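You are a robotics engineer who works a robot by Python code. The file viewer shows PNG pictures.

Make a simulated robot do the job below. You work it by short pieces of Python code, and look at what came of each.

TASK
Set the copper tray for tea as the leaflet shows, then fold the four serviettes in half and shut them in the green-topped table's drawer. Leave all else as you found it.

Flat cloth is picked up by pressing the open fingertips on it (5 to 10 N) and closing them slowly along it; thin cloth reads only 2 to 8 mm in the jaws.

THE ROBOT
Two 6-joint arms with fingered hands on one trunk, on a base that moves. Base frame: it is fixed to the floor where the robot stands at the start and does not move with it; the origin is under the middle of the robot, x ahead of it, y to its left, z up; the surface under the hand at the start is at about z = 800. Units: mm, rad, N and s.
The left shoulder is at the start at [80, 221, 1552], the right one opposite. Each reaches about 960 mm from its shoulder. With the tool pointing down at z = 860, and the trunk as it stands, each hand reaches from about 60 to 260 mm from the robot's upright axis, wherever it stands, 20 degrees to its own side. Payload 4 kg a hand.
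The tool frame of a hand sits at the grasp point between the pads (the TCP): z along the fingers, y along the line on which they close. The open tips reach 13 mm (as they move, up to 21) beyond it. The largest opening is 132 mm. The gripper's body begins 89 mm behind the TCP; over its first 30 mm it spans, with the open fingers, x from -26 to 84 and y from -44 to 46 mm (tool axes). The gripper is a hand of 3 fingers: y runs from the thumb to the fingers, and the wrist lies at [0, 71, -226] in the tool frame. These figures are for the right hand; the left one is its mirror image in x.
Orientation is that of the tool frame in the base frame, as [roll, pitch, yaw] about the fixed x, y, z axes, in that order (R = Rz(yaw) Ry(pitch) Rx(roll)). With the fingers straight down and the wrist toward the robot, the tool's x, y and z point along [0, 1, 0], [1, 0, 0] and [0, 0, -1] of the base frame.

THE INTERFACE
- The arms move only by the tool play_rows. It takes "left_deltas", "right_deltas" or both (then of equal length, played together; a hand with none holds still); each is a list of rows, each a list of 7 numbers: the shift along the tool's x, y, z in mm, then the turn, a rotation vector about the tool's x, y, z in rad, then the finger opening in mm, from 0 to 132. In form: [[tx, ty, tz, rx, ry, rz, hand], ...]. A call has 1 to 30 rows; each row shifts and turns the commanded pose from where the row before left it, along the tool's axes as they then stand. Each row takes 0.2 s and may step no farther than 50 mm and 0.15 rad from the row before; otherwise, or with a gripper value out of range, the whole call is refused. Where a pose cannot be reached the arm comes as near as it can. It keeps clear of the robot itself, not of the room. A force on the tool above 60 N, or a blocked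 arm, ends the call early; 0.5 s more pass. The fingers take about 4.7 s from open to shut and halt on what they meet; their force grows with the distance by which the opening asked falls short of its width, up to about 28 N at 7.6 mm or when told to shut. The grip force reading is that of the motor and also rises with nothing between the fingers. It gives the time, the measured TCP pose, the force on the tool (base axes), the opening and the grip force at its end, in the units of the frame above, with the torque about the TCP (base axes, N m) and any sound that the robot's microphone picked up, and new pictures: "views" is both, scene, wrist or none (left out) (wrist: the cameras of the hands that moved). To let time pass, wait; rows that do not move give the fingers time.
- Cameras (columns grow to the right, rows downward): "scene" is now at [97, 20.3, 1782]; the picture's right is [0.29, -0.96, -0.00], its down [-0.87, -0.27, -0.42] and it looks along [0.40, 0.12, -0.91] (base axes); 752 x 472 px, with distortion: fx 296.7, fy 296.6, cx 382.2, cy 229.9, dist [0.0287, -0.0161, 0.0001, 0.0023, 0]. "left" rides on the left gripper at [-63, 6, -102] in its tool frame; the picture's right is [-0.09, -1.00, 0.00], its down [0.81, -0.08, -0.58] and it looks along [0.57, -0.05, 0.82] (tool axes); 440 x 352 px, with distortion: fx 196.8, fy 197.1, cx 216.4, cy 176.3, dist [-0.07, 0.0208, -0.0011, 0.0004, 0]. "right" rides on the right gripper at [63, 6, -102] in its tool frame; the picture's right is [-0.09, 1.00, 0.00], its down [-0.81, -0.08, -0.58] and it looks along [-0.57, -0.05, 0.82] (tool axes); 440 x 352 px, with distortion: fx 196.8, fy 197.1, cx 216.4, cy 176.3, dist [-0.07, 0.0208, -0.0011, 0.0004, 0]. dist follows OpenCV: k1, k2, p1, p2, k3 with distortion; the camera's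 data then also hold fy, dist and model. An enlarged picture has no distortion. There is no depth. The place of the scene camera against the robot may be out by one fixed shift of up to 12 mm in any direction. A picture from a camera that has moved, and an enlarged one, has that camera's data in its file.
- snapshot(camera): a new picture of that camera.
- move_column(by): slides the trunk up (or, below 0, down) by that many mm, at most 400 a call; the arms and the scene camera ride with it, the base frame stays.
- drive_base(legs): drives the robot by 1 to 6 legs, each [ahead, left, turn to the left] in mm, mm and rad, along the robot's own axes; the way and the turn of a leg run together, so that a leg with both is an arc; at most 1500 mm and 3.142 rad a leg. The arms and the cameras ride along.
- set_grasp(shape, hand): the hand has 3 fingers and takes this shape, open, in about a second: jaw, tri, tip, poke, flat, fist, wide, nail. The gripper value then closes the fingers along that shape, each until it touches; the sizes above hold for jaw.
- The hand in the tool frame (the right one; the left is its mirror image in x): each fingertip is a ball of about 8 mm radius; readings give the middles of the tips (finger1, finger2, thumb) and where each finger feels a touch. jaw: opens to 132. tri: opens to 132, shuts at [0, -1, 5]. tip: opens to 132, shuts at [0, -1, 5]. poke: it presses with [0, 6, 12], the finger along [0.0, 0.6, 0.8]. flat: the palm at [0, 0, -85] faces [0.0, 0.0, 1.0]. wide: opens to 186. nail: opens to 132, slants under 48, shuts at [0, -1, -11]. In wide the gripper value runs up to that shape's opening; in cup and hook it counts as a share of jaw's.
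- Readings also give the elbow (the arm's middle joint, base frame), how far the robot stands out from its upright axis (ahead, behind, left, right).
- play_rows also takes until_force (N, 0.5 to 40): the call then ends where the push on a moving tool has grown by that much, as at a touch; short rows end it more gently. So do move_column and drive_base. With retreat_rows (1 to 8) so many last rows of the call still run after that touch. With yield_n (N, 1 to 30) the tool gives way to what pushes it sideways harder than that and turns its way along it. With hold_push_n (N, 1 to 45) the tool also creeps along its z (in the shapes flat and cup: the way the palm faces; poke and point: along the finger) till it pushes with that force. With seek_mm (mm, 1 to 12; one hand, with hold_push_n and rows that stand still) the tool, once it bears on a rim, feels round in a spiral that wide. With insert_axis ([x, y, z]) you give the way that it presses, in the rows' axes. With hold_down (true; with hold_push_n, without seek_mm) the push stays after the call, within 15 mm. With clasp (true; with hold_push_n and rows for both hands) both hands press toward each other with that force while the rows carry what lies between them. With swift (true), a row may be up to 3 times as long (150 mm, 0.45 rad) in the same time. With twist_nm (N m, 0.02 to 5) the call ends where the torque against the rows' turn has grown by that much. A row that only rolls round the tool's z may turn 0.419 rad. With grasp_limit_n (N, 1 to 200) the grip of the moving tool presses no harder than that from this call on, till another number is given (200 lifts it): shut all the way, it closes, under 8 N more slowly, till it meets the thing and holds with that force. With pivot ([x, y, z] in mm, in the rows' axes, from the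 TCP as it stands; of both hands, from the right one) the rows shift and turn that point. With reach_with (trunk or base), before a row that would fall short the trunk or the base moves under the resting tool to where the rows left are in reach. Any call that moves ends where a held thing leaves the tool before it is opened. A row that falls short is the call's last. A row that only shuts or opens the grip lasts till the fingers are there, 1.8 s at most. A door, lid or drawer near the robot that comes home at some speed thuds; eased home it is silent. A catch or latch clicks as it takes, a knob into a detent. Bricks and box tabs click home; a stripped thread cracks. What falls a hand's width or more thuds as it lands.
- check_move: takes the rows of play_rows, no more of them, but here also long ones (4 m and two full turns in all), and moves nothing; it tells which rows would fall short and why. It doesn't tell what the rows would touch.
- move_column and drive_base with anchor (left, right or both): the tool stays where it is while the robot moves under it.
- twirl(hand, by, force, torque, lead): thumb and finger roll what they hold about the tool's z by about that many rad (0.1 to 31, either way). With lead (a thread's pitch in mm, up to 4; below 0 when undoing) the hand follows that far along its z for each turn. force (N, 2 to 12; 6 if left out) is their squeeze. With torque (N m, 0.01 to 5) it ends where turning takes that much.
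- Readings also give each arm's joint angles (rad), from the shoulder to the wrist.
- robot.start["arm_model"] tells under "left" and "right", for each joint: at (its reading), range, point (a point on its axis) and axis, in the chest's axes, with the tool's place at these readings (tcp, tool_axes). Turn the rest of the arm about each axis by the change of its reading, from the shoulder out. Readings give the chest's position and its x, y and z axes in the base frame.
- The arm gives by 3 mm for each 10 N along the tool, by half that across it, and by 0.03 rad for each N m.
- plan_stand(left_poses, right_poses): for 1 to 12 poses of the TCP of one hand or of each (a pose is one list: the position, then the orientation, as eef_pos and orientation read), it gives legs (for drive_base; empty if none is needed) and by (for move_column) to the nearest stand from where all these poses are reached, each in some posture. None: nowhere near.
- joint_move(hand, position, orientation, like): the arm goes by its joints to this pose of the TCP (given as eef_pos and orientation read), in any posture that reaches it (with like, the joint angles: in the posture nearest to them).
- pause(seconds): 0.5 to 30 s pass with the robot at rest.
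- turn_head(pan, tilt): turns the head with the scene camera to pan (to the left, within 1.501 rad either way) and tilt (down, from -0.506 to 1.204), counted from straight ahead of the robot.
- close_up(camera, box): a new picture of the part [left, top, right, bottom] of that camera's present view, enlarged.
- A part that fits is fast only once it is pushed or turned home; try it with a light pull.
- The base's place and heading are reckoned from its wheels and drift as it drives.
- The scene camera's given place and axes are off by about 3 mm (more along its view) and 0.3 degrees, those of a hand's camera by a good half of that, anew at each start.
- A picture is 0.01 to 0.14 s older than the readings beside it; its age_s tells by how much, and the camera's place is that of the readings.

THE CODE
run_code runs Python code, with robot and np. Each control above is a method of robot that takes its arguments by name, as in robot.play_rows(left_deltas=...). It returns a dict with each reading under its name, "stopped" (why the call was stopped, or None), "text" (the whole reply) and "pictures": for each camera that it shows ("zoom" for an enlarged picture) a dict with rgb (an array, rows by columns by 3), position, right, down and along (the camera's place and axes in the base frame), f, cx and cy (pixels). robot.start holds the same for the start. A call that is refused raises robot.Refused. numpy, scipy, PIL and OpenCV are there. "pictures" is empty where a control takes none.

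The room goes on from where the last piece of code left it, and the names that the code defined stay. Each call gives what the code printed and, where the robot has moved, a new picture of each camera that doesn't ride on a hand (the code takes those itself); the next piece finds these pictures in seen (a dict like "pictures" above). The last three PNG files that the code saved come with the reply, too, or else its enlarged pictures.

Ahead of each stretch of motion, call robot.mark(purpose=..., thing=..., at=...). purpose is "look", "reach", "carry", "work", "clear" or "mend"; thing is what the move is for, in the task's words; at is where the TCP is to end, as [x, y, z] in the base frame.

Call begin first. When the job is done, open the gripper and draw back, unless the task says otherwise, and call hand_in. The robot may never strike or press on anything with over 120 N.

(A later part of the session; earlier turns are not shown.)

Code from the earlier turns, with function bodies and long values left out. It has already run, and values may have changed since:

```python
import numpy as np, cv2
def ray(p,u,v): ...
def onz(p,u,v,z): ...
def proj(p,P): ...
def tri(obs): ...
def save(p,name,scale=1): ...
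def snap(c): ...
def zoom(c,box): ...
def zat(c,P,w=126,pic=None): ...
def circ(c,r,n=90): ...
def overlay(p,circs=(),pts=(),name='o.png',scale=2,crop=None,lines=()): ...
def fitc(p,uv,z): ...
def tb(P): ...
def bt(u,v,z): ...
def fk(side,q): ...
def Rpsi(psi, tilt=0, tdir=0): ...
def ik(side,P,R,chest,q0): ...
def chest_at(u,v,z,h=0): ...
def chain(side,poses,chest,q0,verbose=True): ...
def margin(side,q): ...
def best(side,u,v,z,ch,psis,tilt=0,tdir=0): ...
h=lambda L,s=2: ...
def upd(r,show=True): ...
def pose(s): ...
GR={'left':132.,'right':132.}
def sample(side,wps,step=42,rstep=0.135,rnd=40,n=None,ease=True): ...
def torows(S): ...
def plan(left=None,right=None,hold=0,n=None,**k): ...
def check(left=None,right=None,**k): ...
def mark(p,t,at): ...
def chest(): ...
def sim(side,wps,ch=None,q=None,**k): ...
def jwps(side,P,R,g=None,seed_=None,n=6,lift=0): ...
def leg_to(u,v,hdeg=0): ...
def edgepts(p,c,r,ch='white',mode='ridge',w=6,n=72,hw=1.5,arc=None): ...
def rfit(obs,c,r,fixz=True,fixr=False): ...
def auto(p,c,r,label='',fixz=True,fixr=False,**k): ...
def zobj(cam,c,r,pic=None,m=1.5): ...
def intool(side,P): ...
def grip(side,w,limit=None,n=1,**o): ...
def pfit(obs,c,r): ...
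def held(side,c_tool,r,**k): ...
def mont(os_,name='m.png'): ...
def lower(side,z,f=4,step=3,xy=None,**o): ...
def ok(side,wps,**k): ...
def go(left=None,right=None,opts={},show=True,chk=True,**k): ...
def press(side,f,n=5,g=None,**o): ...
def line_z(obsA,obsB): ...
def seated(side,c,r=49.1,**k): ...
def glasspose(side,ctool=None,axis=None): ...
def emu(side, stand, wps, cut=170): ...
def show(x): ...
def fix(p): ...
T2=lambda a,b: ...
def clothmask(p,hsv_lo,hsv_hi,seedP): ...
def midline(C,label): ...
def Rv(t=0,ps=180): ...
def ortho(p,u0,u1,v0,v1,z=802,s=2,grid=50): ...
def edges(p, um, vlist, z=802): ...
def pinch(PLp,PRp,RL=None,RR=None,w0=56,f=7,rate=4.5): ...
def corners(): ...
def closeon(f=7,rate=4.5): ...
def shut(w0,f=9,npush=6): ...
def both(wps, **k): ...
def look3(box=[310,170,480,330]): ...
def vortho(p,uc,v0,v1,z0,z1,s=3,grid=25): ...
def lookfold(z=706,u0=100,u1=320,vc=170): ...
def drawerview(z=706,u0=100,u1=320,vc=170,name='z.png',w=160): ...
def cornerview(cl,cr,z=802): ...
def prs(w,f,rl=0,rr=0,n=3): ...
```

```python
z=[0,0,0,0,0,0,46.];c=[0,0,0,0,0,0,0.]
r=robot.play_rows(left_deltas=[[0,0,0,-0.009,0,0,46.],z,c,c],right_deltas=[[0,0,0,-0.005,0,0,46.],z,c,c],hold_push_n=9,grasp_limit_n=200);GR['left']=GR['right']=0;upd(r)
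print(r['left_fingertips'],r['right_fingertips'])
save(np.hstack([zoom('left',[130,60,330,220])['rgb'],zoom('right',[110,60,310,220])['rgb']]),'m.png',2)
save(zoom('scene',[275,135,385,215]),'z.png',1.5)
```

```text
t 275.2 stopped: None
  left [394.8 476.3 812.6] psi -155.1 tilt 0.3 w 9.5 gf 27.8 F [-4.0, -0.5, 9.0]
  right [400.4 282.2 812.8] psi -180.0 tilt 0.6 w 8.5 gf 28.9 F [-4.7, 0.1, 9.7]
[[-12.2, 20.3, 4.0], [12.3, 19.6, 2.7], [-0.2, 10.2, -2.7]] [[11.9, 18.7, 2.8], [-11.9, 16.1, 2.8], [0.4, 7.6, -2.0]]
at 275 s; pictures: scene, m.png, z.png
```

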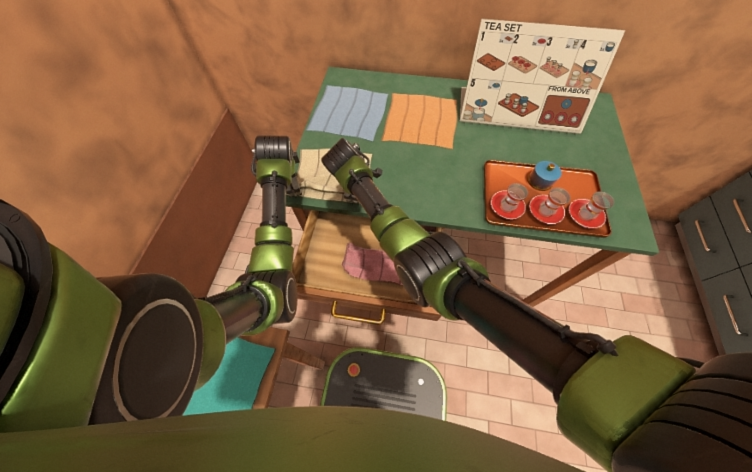

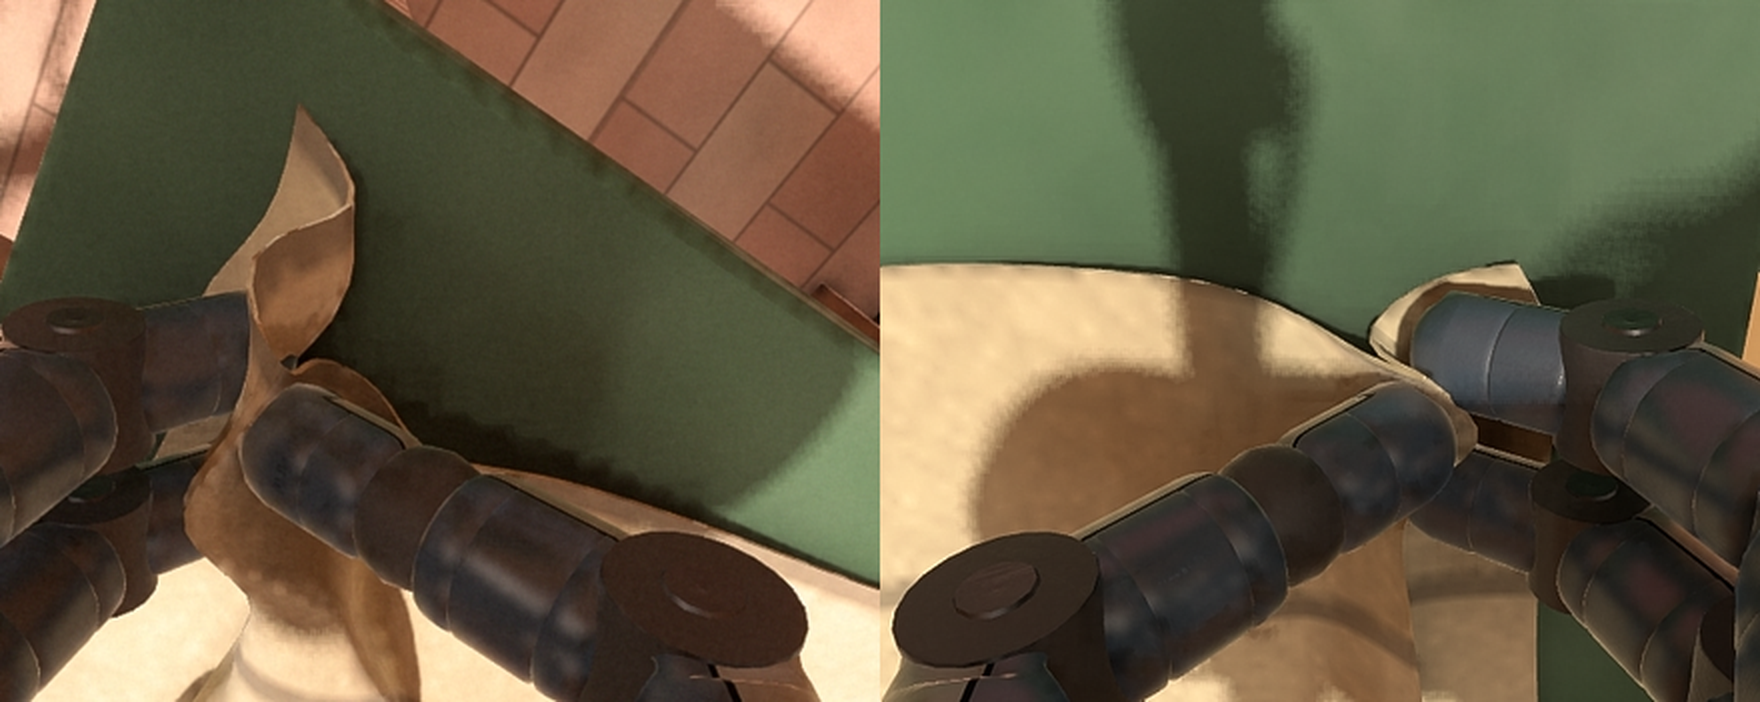

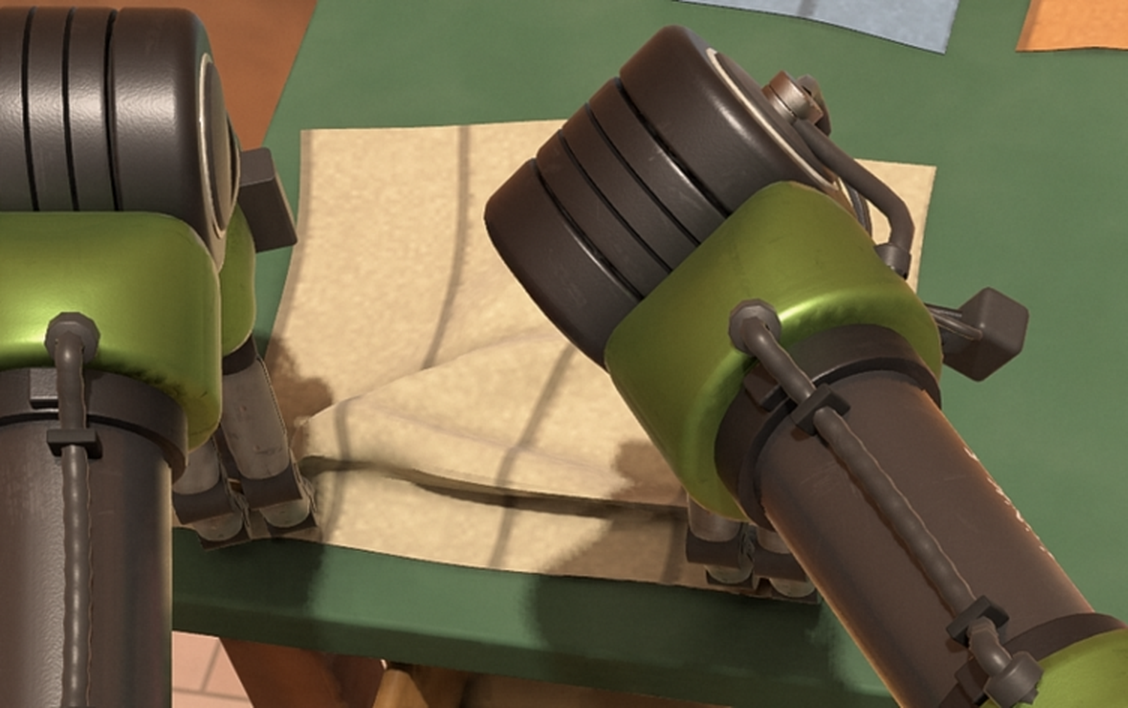

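```python
TL0=Rpsi(-155,0);T0=Rv(0)
mark('carry','yellow serviette',bt(405,379,880))
r=go([(bt(397,476,840),TL0),(bt(405,475,885),TL0)],[(bt(402,282,840),T0),(bt(410,281,885),T0)],step=16)
print(r['left_fingertips'],r['right_fingertips'])
look3([265,110,400,215])
```

```text
t 277.0 stopped: None
  left [405.9 475.7 880.4] psi -155.1 tilt 0.1 w 8.2 gf 28.3 F [-0.7, -0.1, -0.1]
  right [410.9 280.5 879.6] psi 180.0 tilt 0.3 w 6.5 gf 28.4 F [0.2, 0.4, -0.3]
[[-11.8, 18.8, 4.3], [11.9, 19.5, 3.5], [-0.1, 8.4, -2.8]] [[11.3, 16.7, 2.8], [-11.6, 14.7, 3.9], [0.4, 7.6, -2.0]]
at 277 s; pictures: scene, m.png, z.png
```

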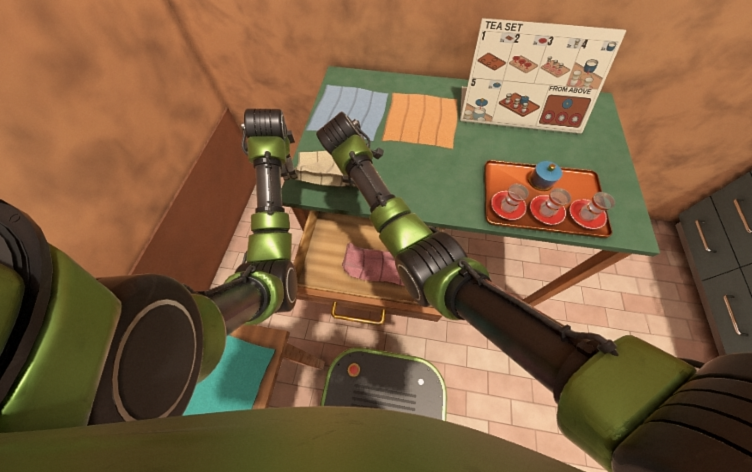

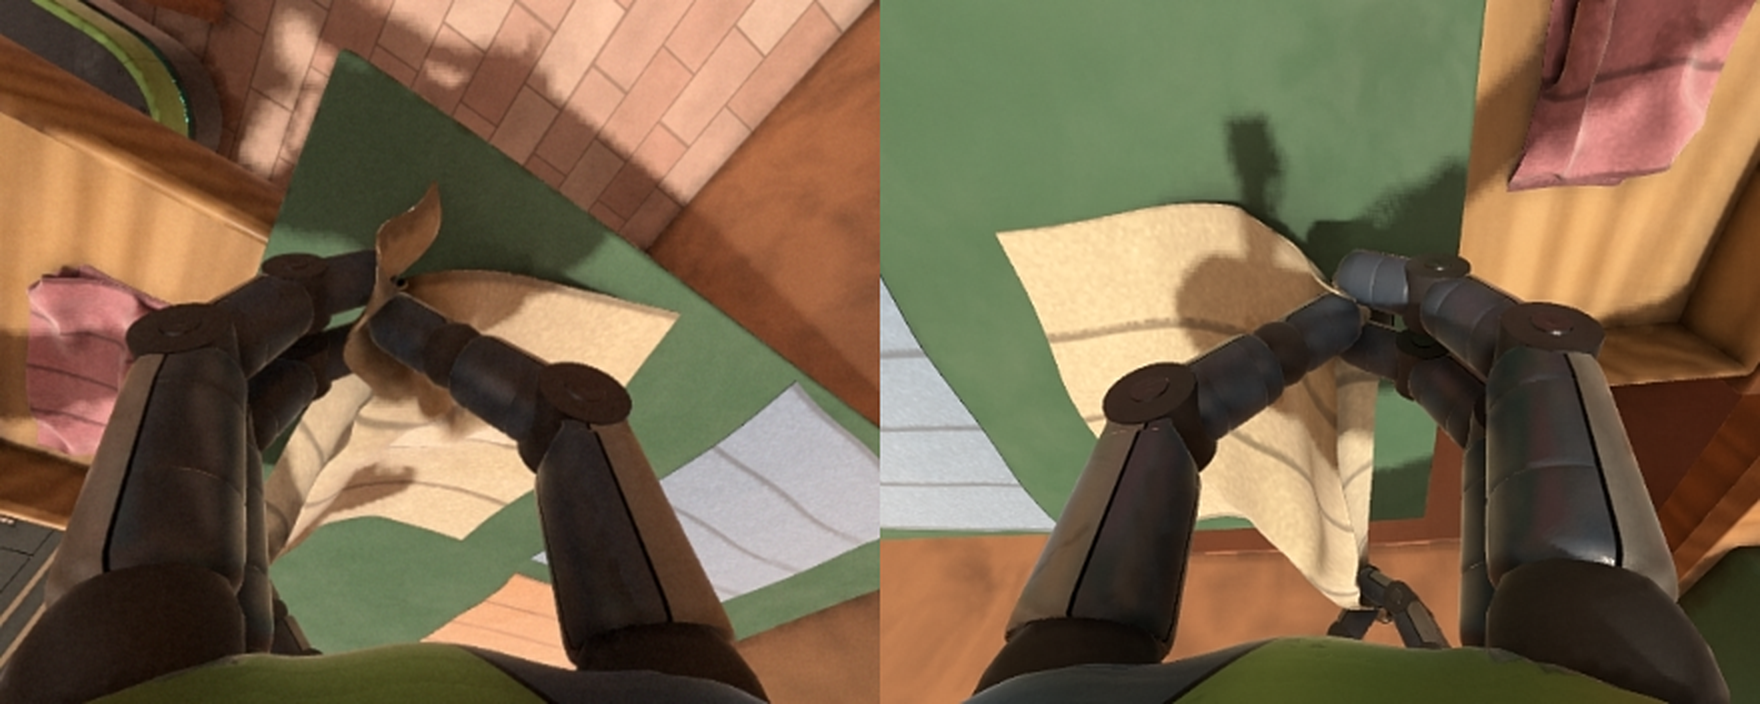

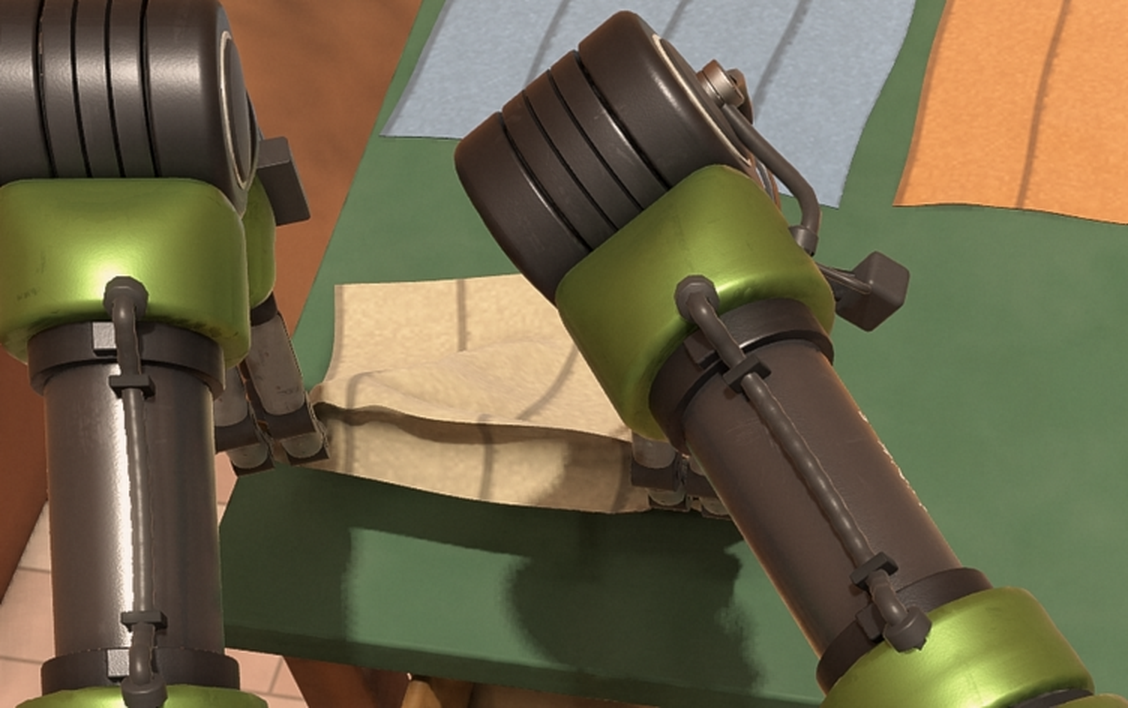

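```python
def two(wps,sp,RL,RR,du=0):
    return [(bt(w[0]+du/2,w[1]+sp/2,w[2]),RL) for w in wps],[(bt(w[0]-du/2,w[1]-sp/2,w[2]),RR) for w in wps]
Lw,Rw=two([(395,368,1000),(350,320,1045),(240,205,1030),(178,168,950)],195,TL0,T0,du=-4)
sim('left',Lw);sim('right',Rw)
mark('carry','yellow serviette',bt(178,168,950))
r=go(Lw,Rw,step=26,rnd=40)
print(r['left_fingertips'],r['right_fingertips'])
look3([290,150,480,330])
pz=fix(zoom('scene',[315,200,460,310]));save(vortho(pz,168,-10,340,690,1000),'o.png',1)
```

```text
left worst err 0.0 min margin 0.03 [-0.35 -0.13  2.44 -0.48 -1.75 -2.58] elbow [-149.  332.  973.] wrist [ 112.  236. 1176.]
right worst err 0.0 min margin 0.15 [-0.64 -0.02  2.33 -0.39 -1.7  -2.68] elbow [-116.  -95.  975.] wrist [ 109.   70. 1176.]
t 282.4 stopped: None
  left [176.3 264.4 949.4] psi -155.1 tilt 0.2 w 8.2 gf 27.5 F [-0.1, 0.2, -0.3]
  right [179.   70.8 949.1] psi 180.0 tilt 0.2 w 6.5 gf 27.6 F [0.4, -0.3, 0.1]
[[-11.8, 18.8, 4.3], [11.9, 19.5, 3.5], [-0.1, 8.4, -2.8]] [[11.3, 16.7, 2.8], [-11.6, 14.7, 3.9], [0.4, 7.6, -2.0]]
at 283 s; pictures: scene, m.png, z.png, o.png
```

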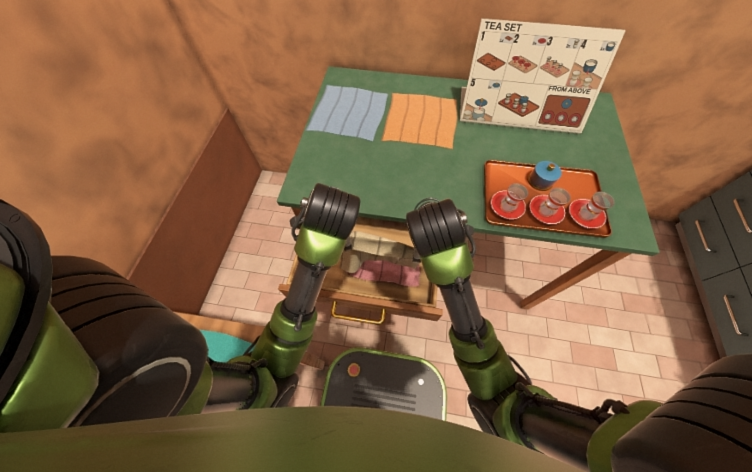

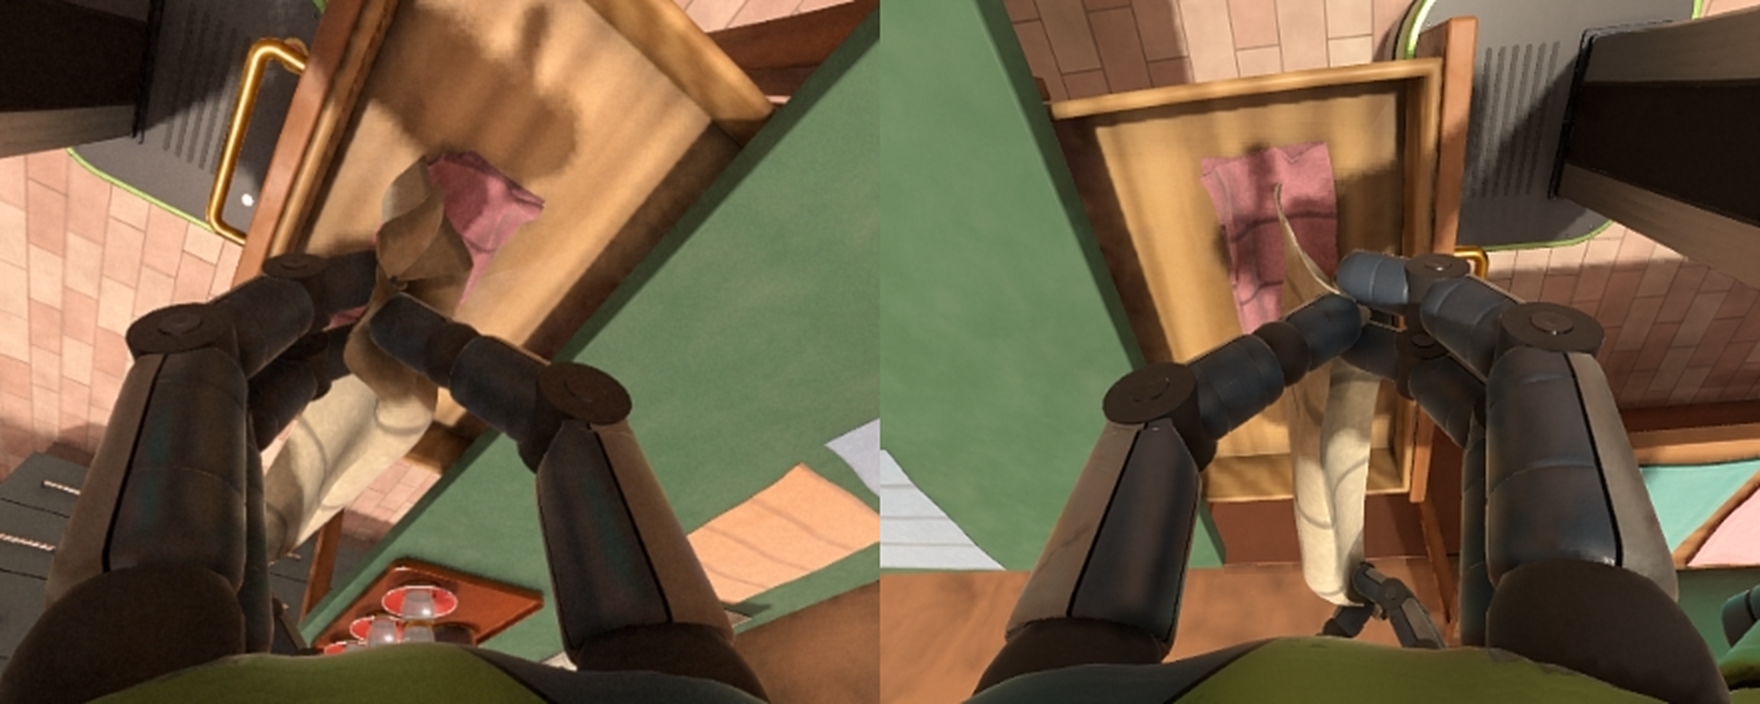

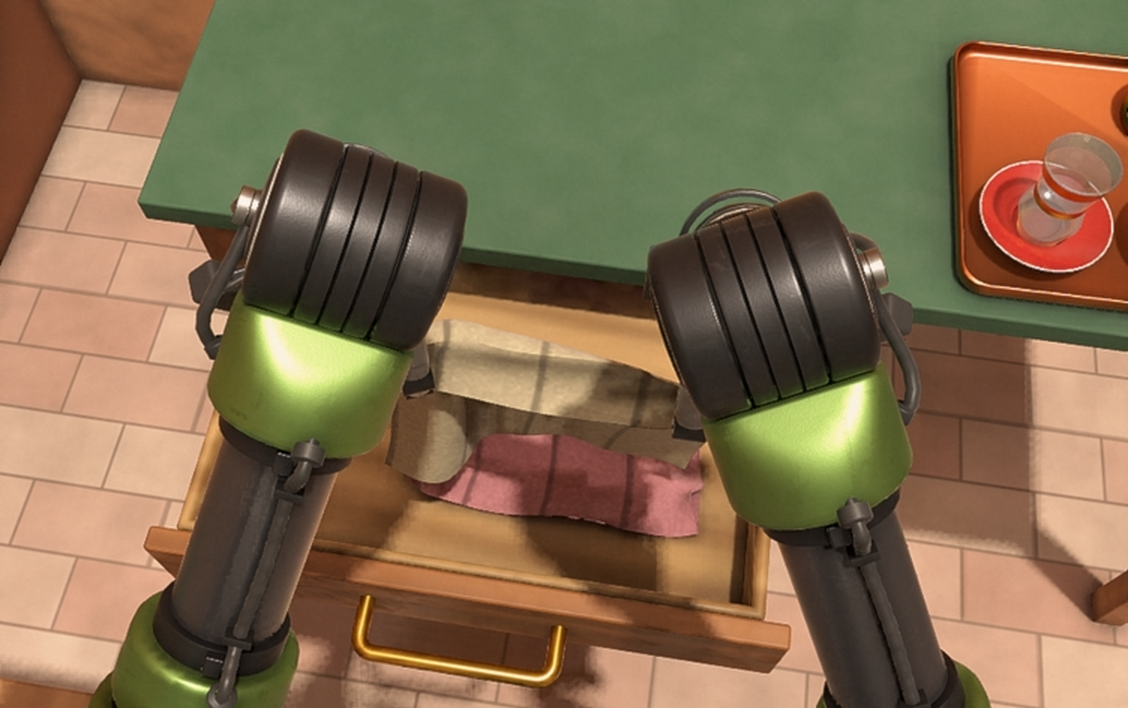

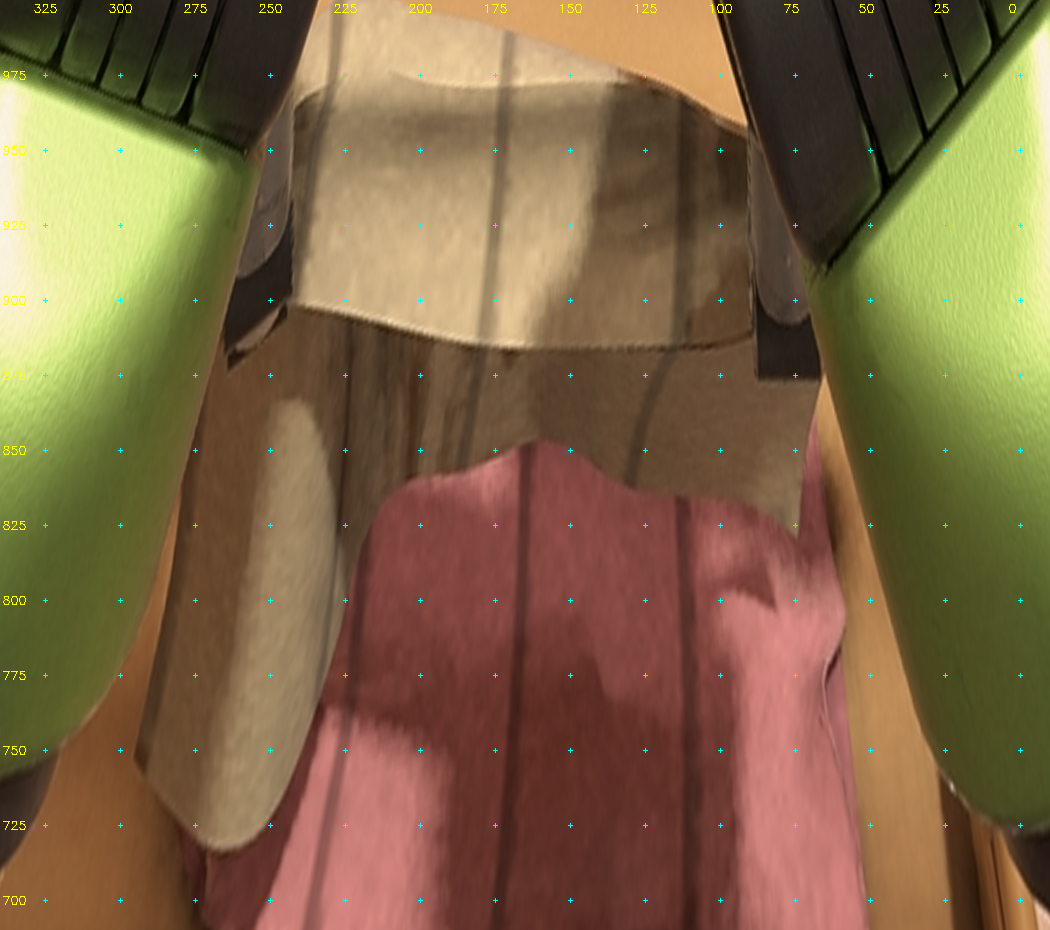

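```python
pl=snap('left');pr=snap('right')
zs=fix(zoom('scene',[335,225,430,295]));zl=zoom('left',[160,60,260,180]);zr=zoom('right',[170,70,270,190])
save(zs,'z.png',1.5);save(np.hstack([zl['rgb'],zr['rgb']]),'m.png',2)
X,e=tri([(pr,(1277-880)/2,184/2),(fix(zoom('scene',[290,150,480,330])),684/1.5,468/1.5)]);print(tb(X),e)
X,e=tri([(pl,428/2,157/2),(fix(zoom('scene',[290,150,480,330])),385/1.5,463/1.5)]);print(tb(X),e)
```

```text
[206.5  70.1 726.7] [1.8, 1.8]
[158.9 286.7 779.3] [3.0, 3.0]
at 283 s; pictures: z.png, m.png
```

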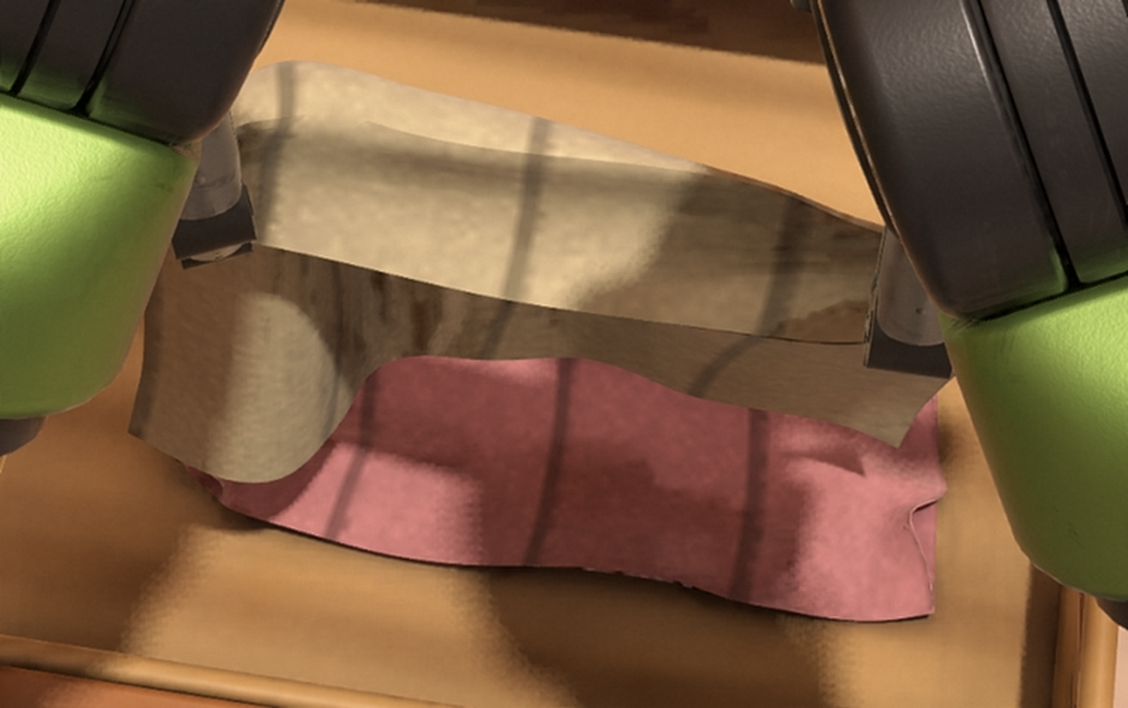

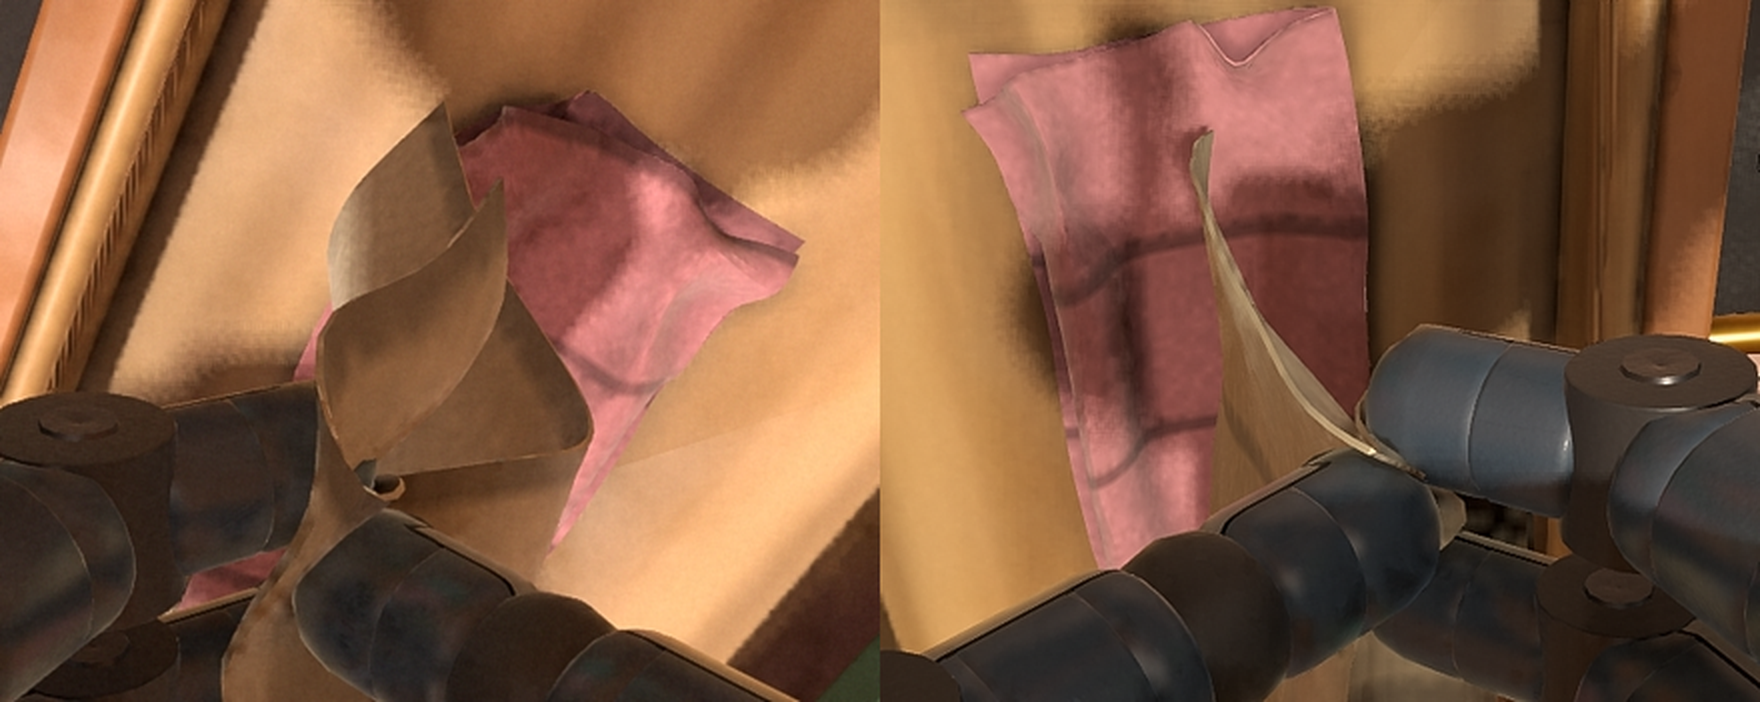

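```python
TL1=Rpsi(-180,0)
Lw=[(bt(128,261,940),TL1)];Rw=[(bt(122,70,940),T0)]
sim('left',Lw);sim('right',Rw);check(Lw,Rw,step=14)
mark('carry','yellow serviette',bt(125,165,940))
r=go(Lw,Rw,step=14,rstep=0.09)
look3([320,200,460,330])
pl=snap('left');pr=snap('right')
zl=zoom('left',[160,60,280,190]);zr=zoom('right',[160,60,280,190]);save(np.hstack([zl['rgb'],zr['rgb']]),'o.png',2)
```

```text
left worst err 0.0 min margin 0.00 [-0.32 -0.32  2.56 -0.2  -1.57 -2.89] elbow [-219.  354.  983.] wrist [  57.  261. 1166.]
right worst err 0.0 min margin 0.14 [-0.76 -0.15  2.42 -0.46 -1.71 -2.58] elbow [-155. -127.  974.] wrist [  51.   70. 1166.]
6 rows: left hand would fall short: row 6 (row 6: joint 3 at its end (1 is at the shoulder); short by 3.0 mm and 0.017 rad; the last pose is in reach with the trunk moved by 50.0 mm; with reach_with the robot looks for a place from which the rows are in reach)
left fingertips at the last pose, as now bent (base frame): [[154.0, 250.0, 935.0], [149.0, 227.0, 935.0], [162.0, 237.0, 942.0]]
right fingertips at the last pose, as now bent (base frame): [[114.0, 39.0, 937.0], [120.0, 62.0, 936.0], [125.0, 49.0, 942.0]]
Traceback (most recent call last):
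  File "code122", line 5, in <module>
    r=go(Lw,Rw,step=14,rstep=0.09)
  File "code24", line 6, in go
    if 'fall short' in r['text']: raise RuntimeError(r['text'])
                                  ^^^^^^^^^^^^^^^^^^^^^^^^^^^^^
RuntimeError: left hand would fall short: row 6 (row 6: joint 3 at its end (1 is at the shoulder); short by 3.0 mm and 0.017 rad; the last pose is in reach with the trunk moved by 50.0 mm; with reach_with the robot looks for a place from which the rows are in reach)
left fingertips at the last pose, as now bent (base frame): [[154.0, 250.0, 935.0], [149.0, 227.0, 935.0], [162.0, 237.0, 942.0]]
right fingertips at the last pose, as now bent (base frame): [[114.0, 39.0, 937.0], [120.0, 62.0, 936.0], [125.0, 49.0, 942.0]]
at 283 s; pictures: scene
```

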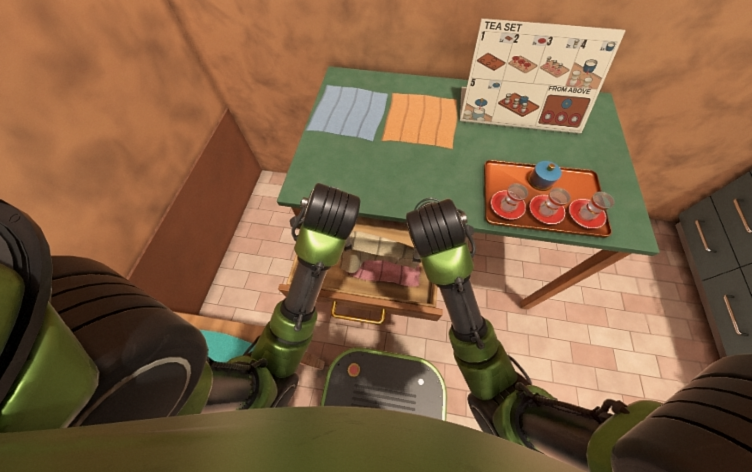

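```python
Lw=[(bt(130,261,940),Rv(-8))];Rw=[(bt(124,70,940),Rv(-8))]
sim('left',Lw);sim('right',Rw)
r=go(Lw,Rw,step=14,rstep=0.09)
look3([320,200,460,330])
pl=snap('left');pr=snap('right')
zl=zoom('left',[160,60,280,190]);zr=zoom('right',[160,60,280,190]);save(np.hstack([zl['rgb'],zr['rgb']]),'o.png',2)
```

```text
left worst err 0.0 min margin 0.07 [-0.28 -0.21  2.5  -0.15 -1.75 -2.93] elbow [-180.  338.  976.] wrist [  91.  261. 1173.]
right worst err 0.0 min margin 0.17 [-0.68 -0.07  2.37 -0.35 -1.83 -2.63] elbow [-132. -107.  974.] wrist [  85.   70. 1173.]
t 285.3 stopped: None
  left [130.7 260.8 940. ] psi -179.7 tilt 8.0 w 8.2 gf 27.9 F [0.1, 0.1, -0.7]
  right [124.1  70.2 939.2] psi 179.9 tilt 8.0 w 6.5 gf 27.7 F [0.1, -0.3, 0.1]
at 286 s; pictures: scene, m.png, z.png, o.png
```

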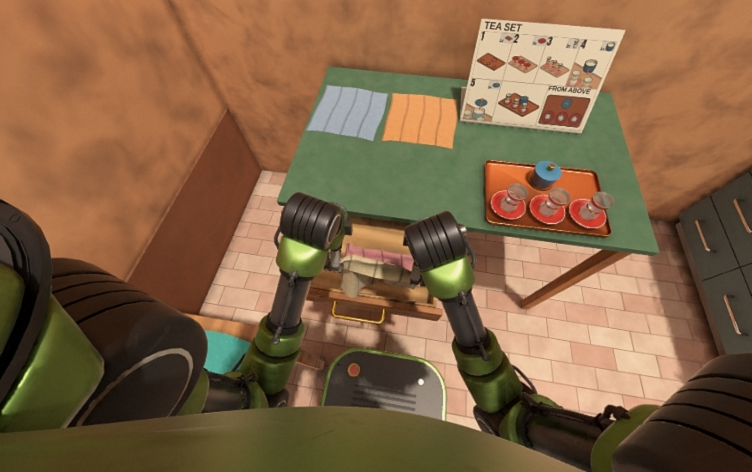

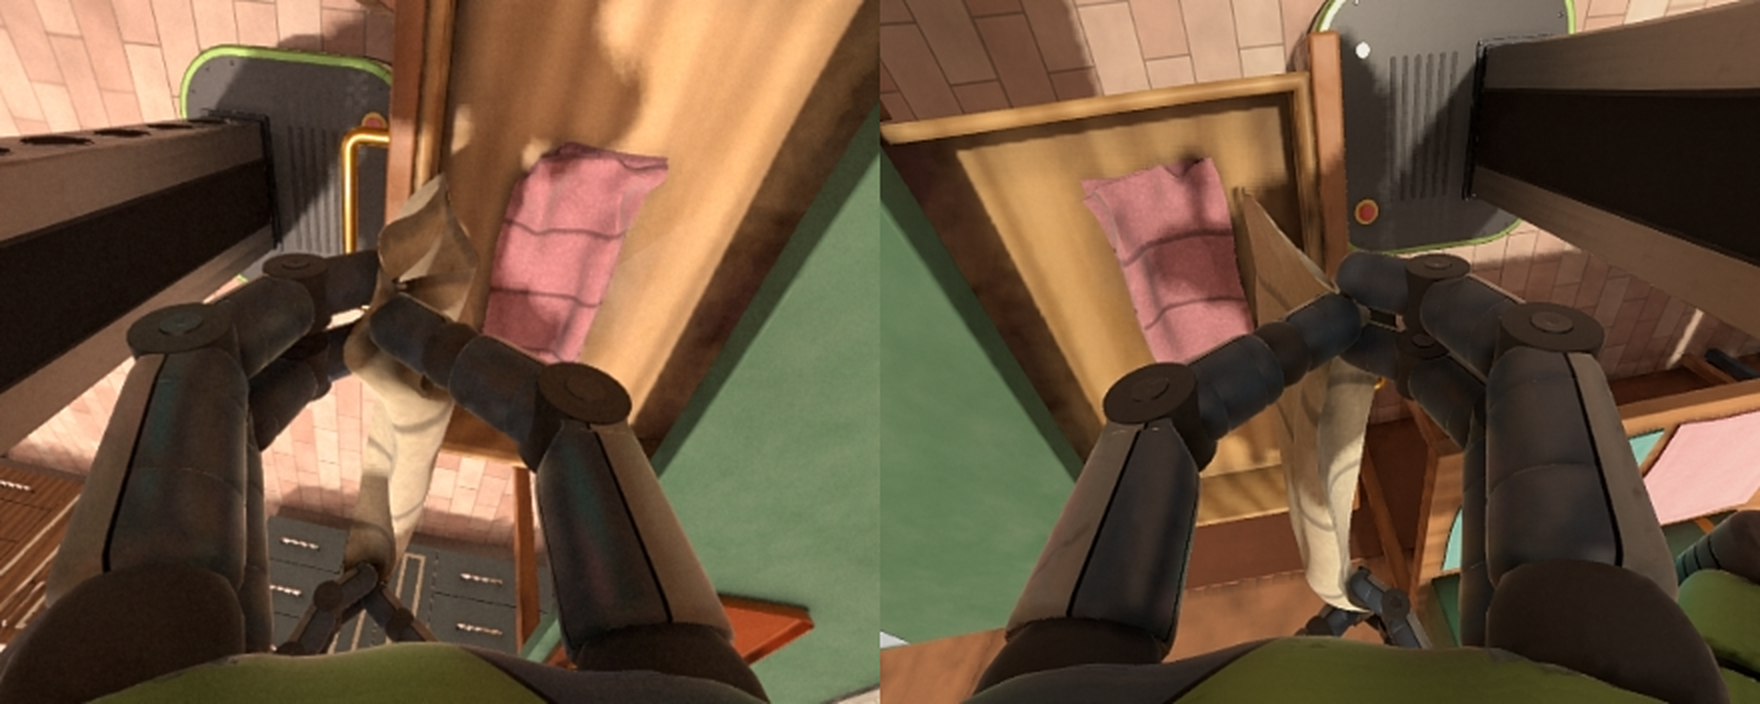

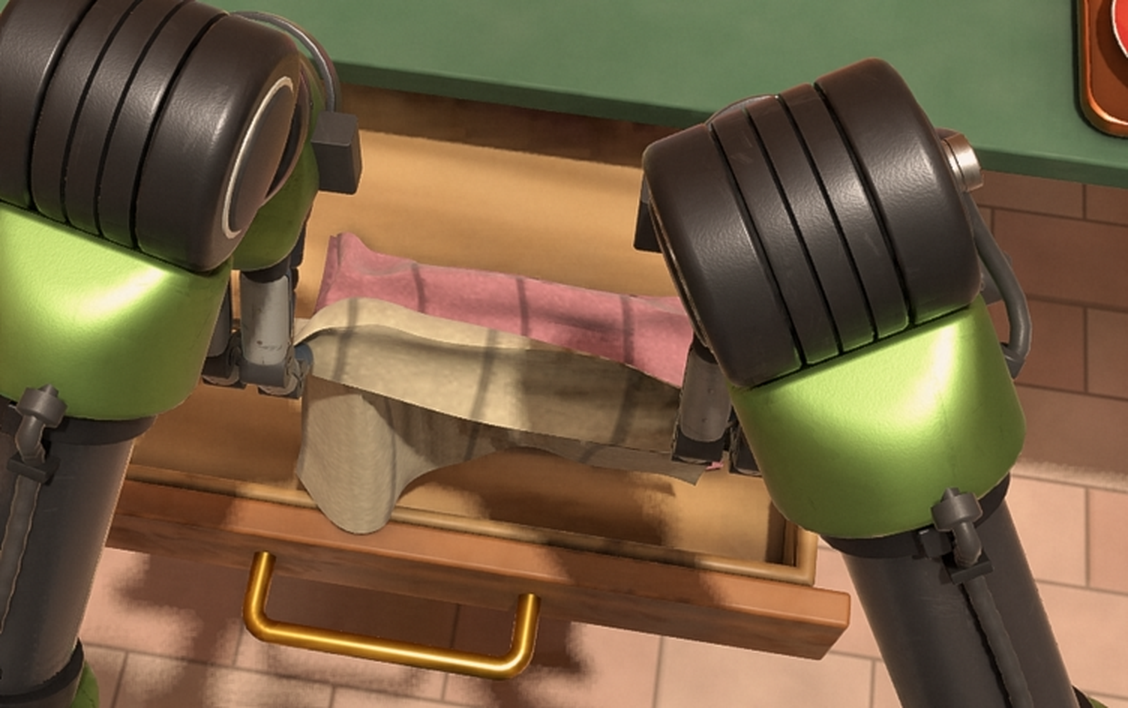

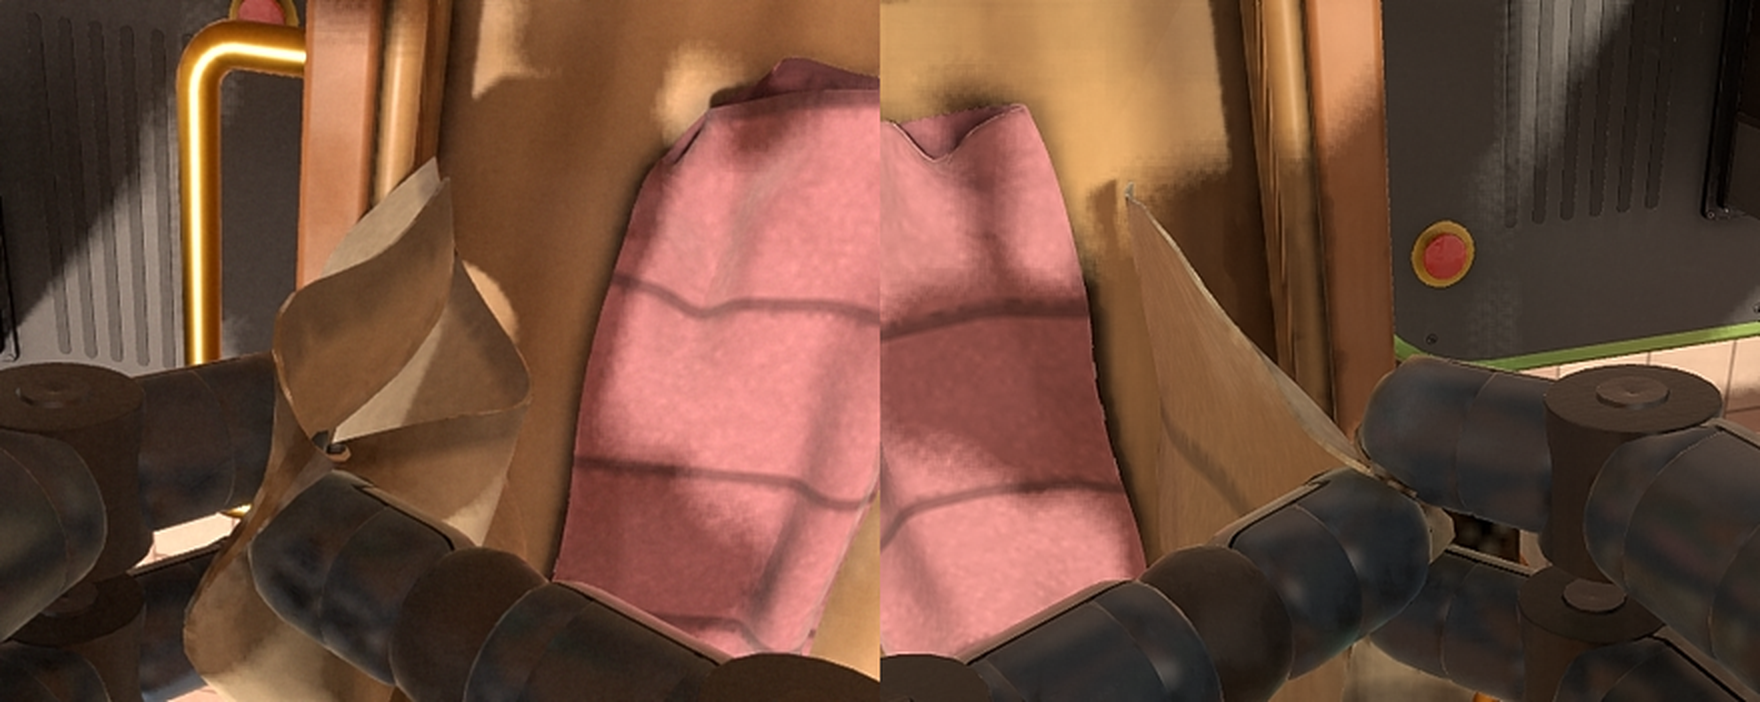

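```python
zs=fix(zoom('scene',[320,200,460,330]))
for nm,o in (('R',[(zr,(1130-880)/2,185/2),(zs,695/1.5,486/1.5)]),('L',[(zl,436/2,157/2),(zs,295/1.5,470/1.5)])):
    X,e=tri(o);print(nm,tb(X),e)
    for z in (715,730,745,760,775,790): print('  ',z,tb(onz(o[0][0],o[0][1],o[0][2],z))[:2],tb(onz(o[1][0],o[1][1],o[1][2],z))[:2])
save(np.hstack([zoom('left',[145,230,235,320])['rgb'],zoom('right',[195,240,285,330])['rgb']]),'o.png',2)
save(zoom('scene',[332,245,425,305]),'z.png',1.5)
```

```text
R [141.8  67.6 727.7] [0.8, 0.8]
   715 [142.7  70.7] [145.2  66.2]
   730 [142.3  67.8] [140.5  67.1]
   745 [141.8  64.8] [135.7  68.1]
   760 [141.3  61.9] [131.   69.1]
   775 [140.8  59. ] [126.3  70. ]
   790 [140.3  56.1] [121.6  71. ]
L [106.5 274.4 770.9] [1.3, 1.3]
   715 [101.4 262.8] [121.6 285.9]
   730 [103.  265.6] [117.3 283. ]
   745 [104.6 268.5] [113.  280.2]
   760 [106.2 271.4] [108.7 277.4]
   775 [107.8 274.2] [104.4 274.5]
   790 [109.4 277.1] [100.1 271.7]
at 286 s; pictures: o.png, z.png
```

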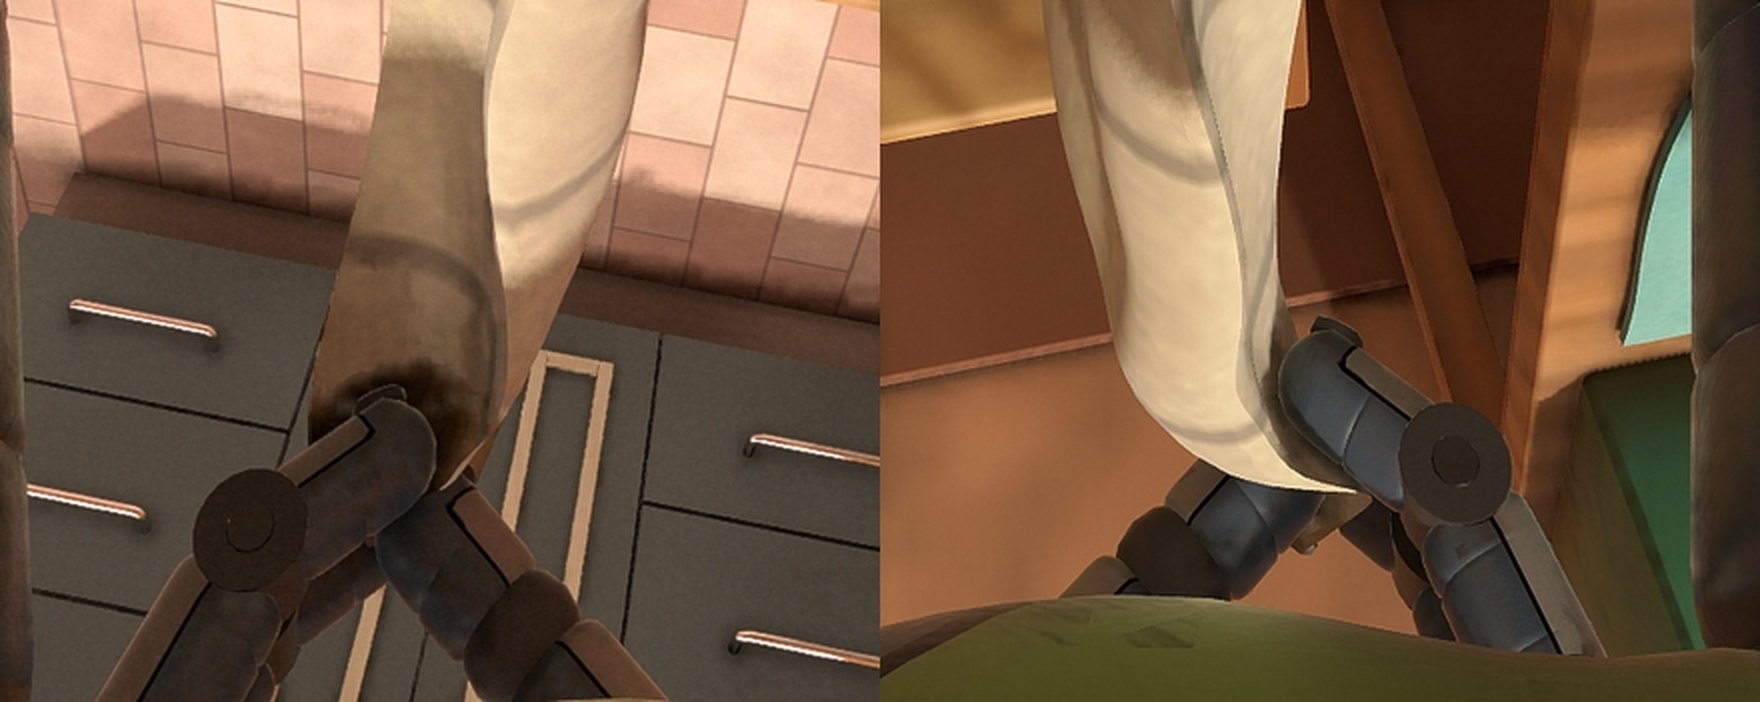

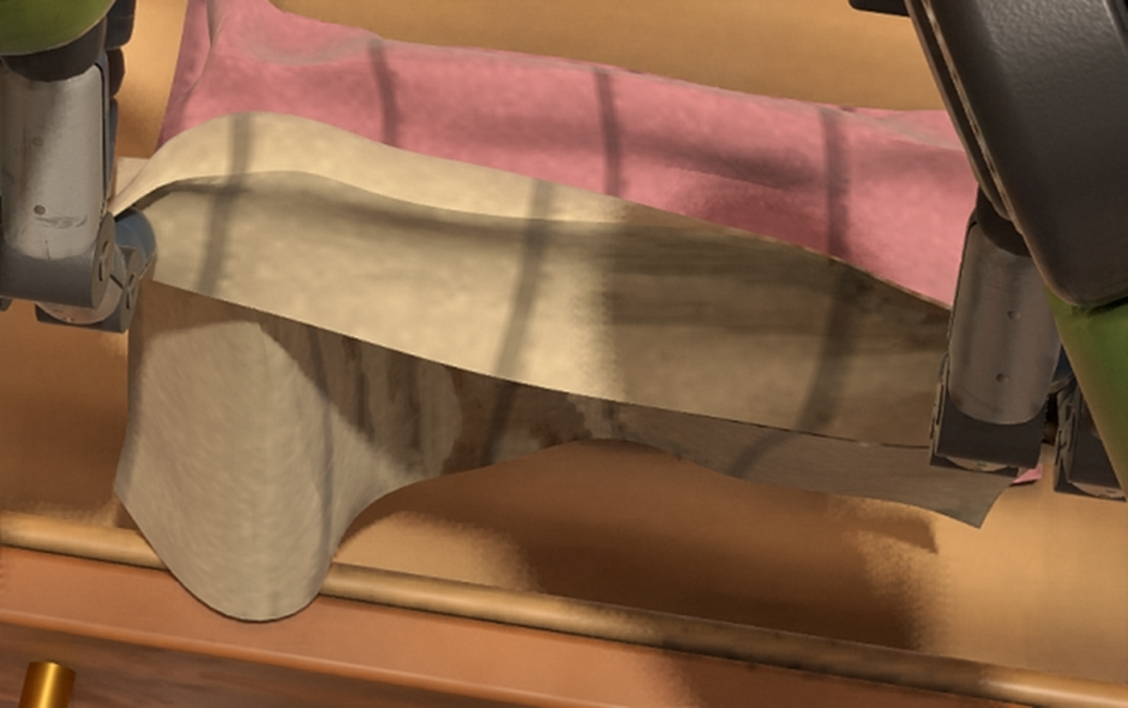

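```python
Lw=[(bt(150,259,932),Rv(-8)),(bt(152,257,903),Rv(-8))];Rw=[(bt(128,70,940),Rv(-8)),(bt(128,70,940),Rv(-8))]
mark('carry','yellow serviette',bt(140,165,920))
r=go(Lw,Rw,step=12,rnd=10)
look3([330,225,440,310])
pl=snap('left');pr=snap('right')
zl=zoom('left',[160,60,280,190]);zr=zoom('right',[160,60,280,190]);save(np.hstack([zl['rgb'],zr['rgb']]),'o.png',2)
```

```text
t 288.5 stopped: None
  left [151.2 257.  902.7] psi 179.8 tilt 7.6 w 8.2 gf 27.9 F [-0.9, -0.3, -0.7]
  right [127.9  70.3 940.7] psi 179.9 tilt 8.0 w 6.5 gf 27.9 F [0.2, -0.5, -0.6]
at 290 s; pictures: scene, m.png, z.png, o.png
```

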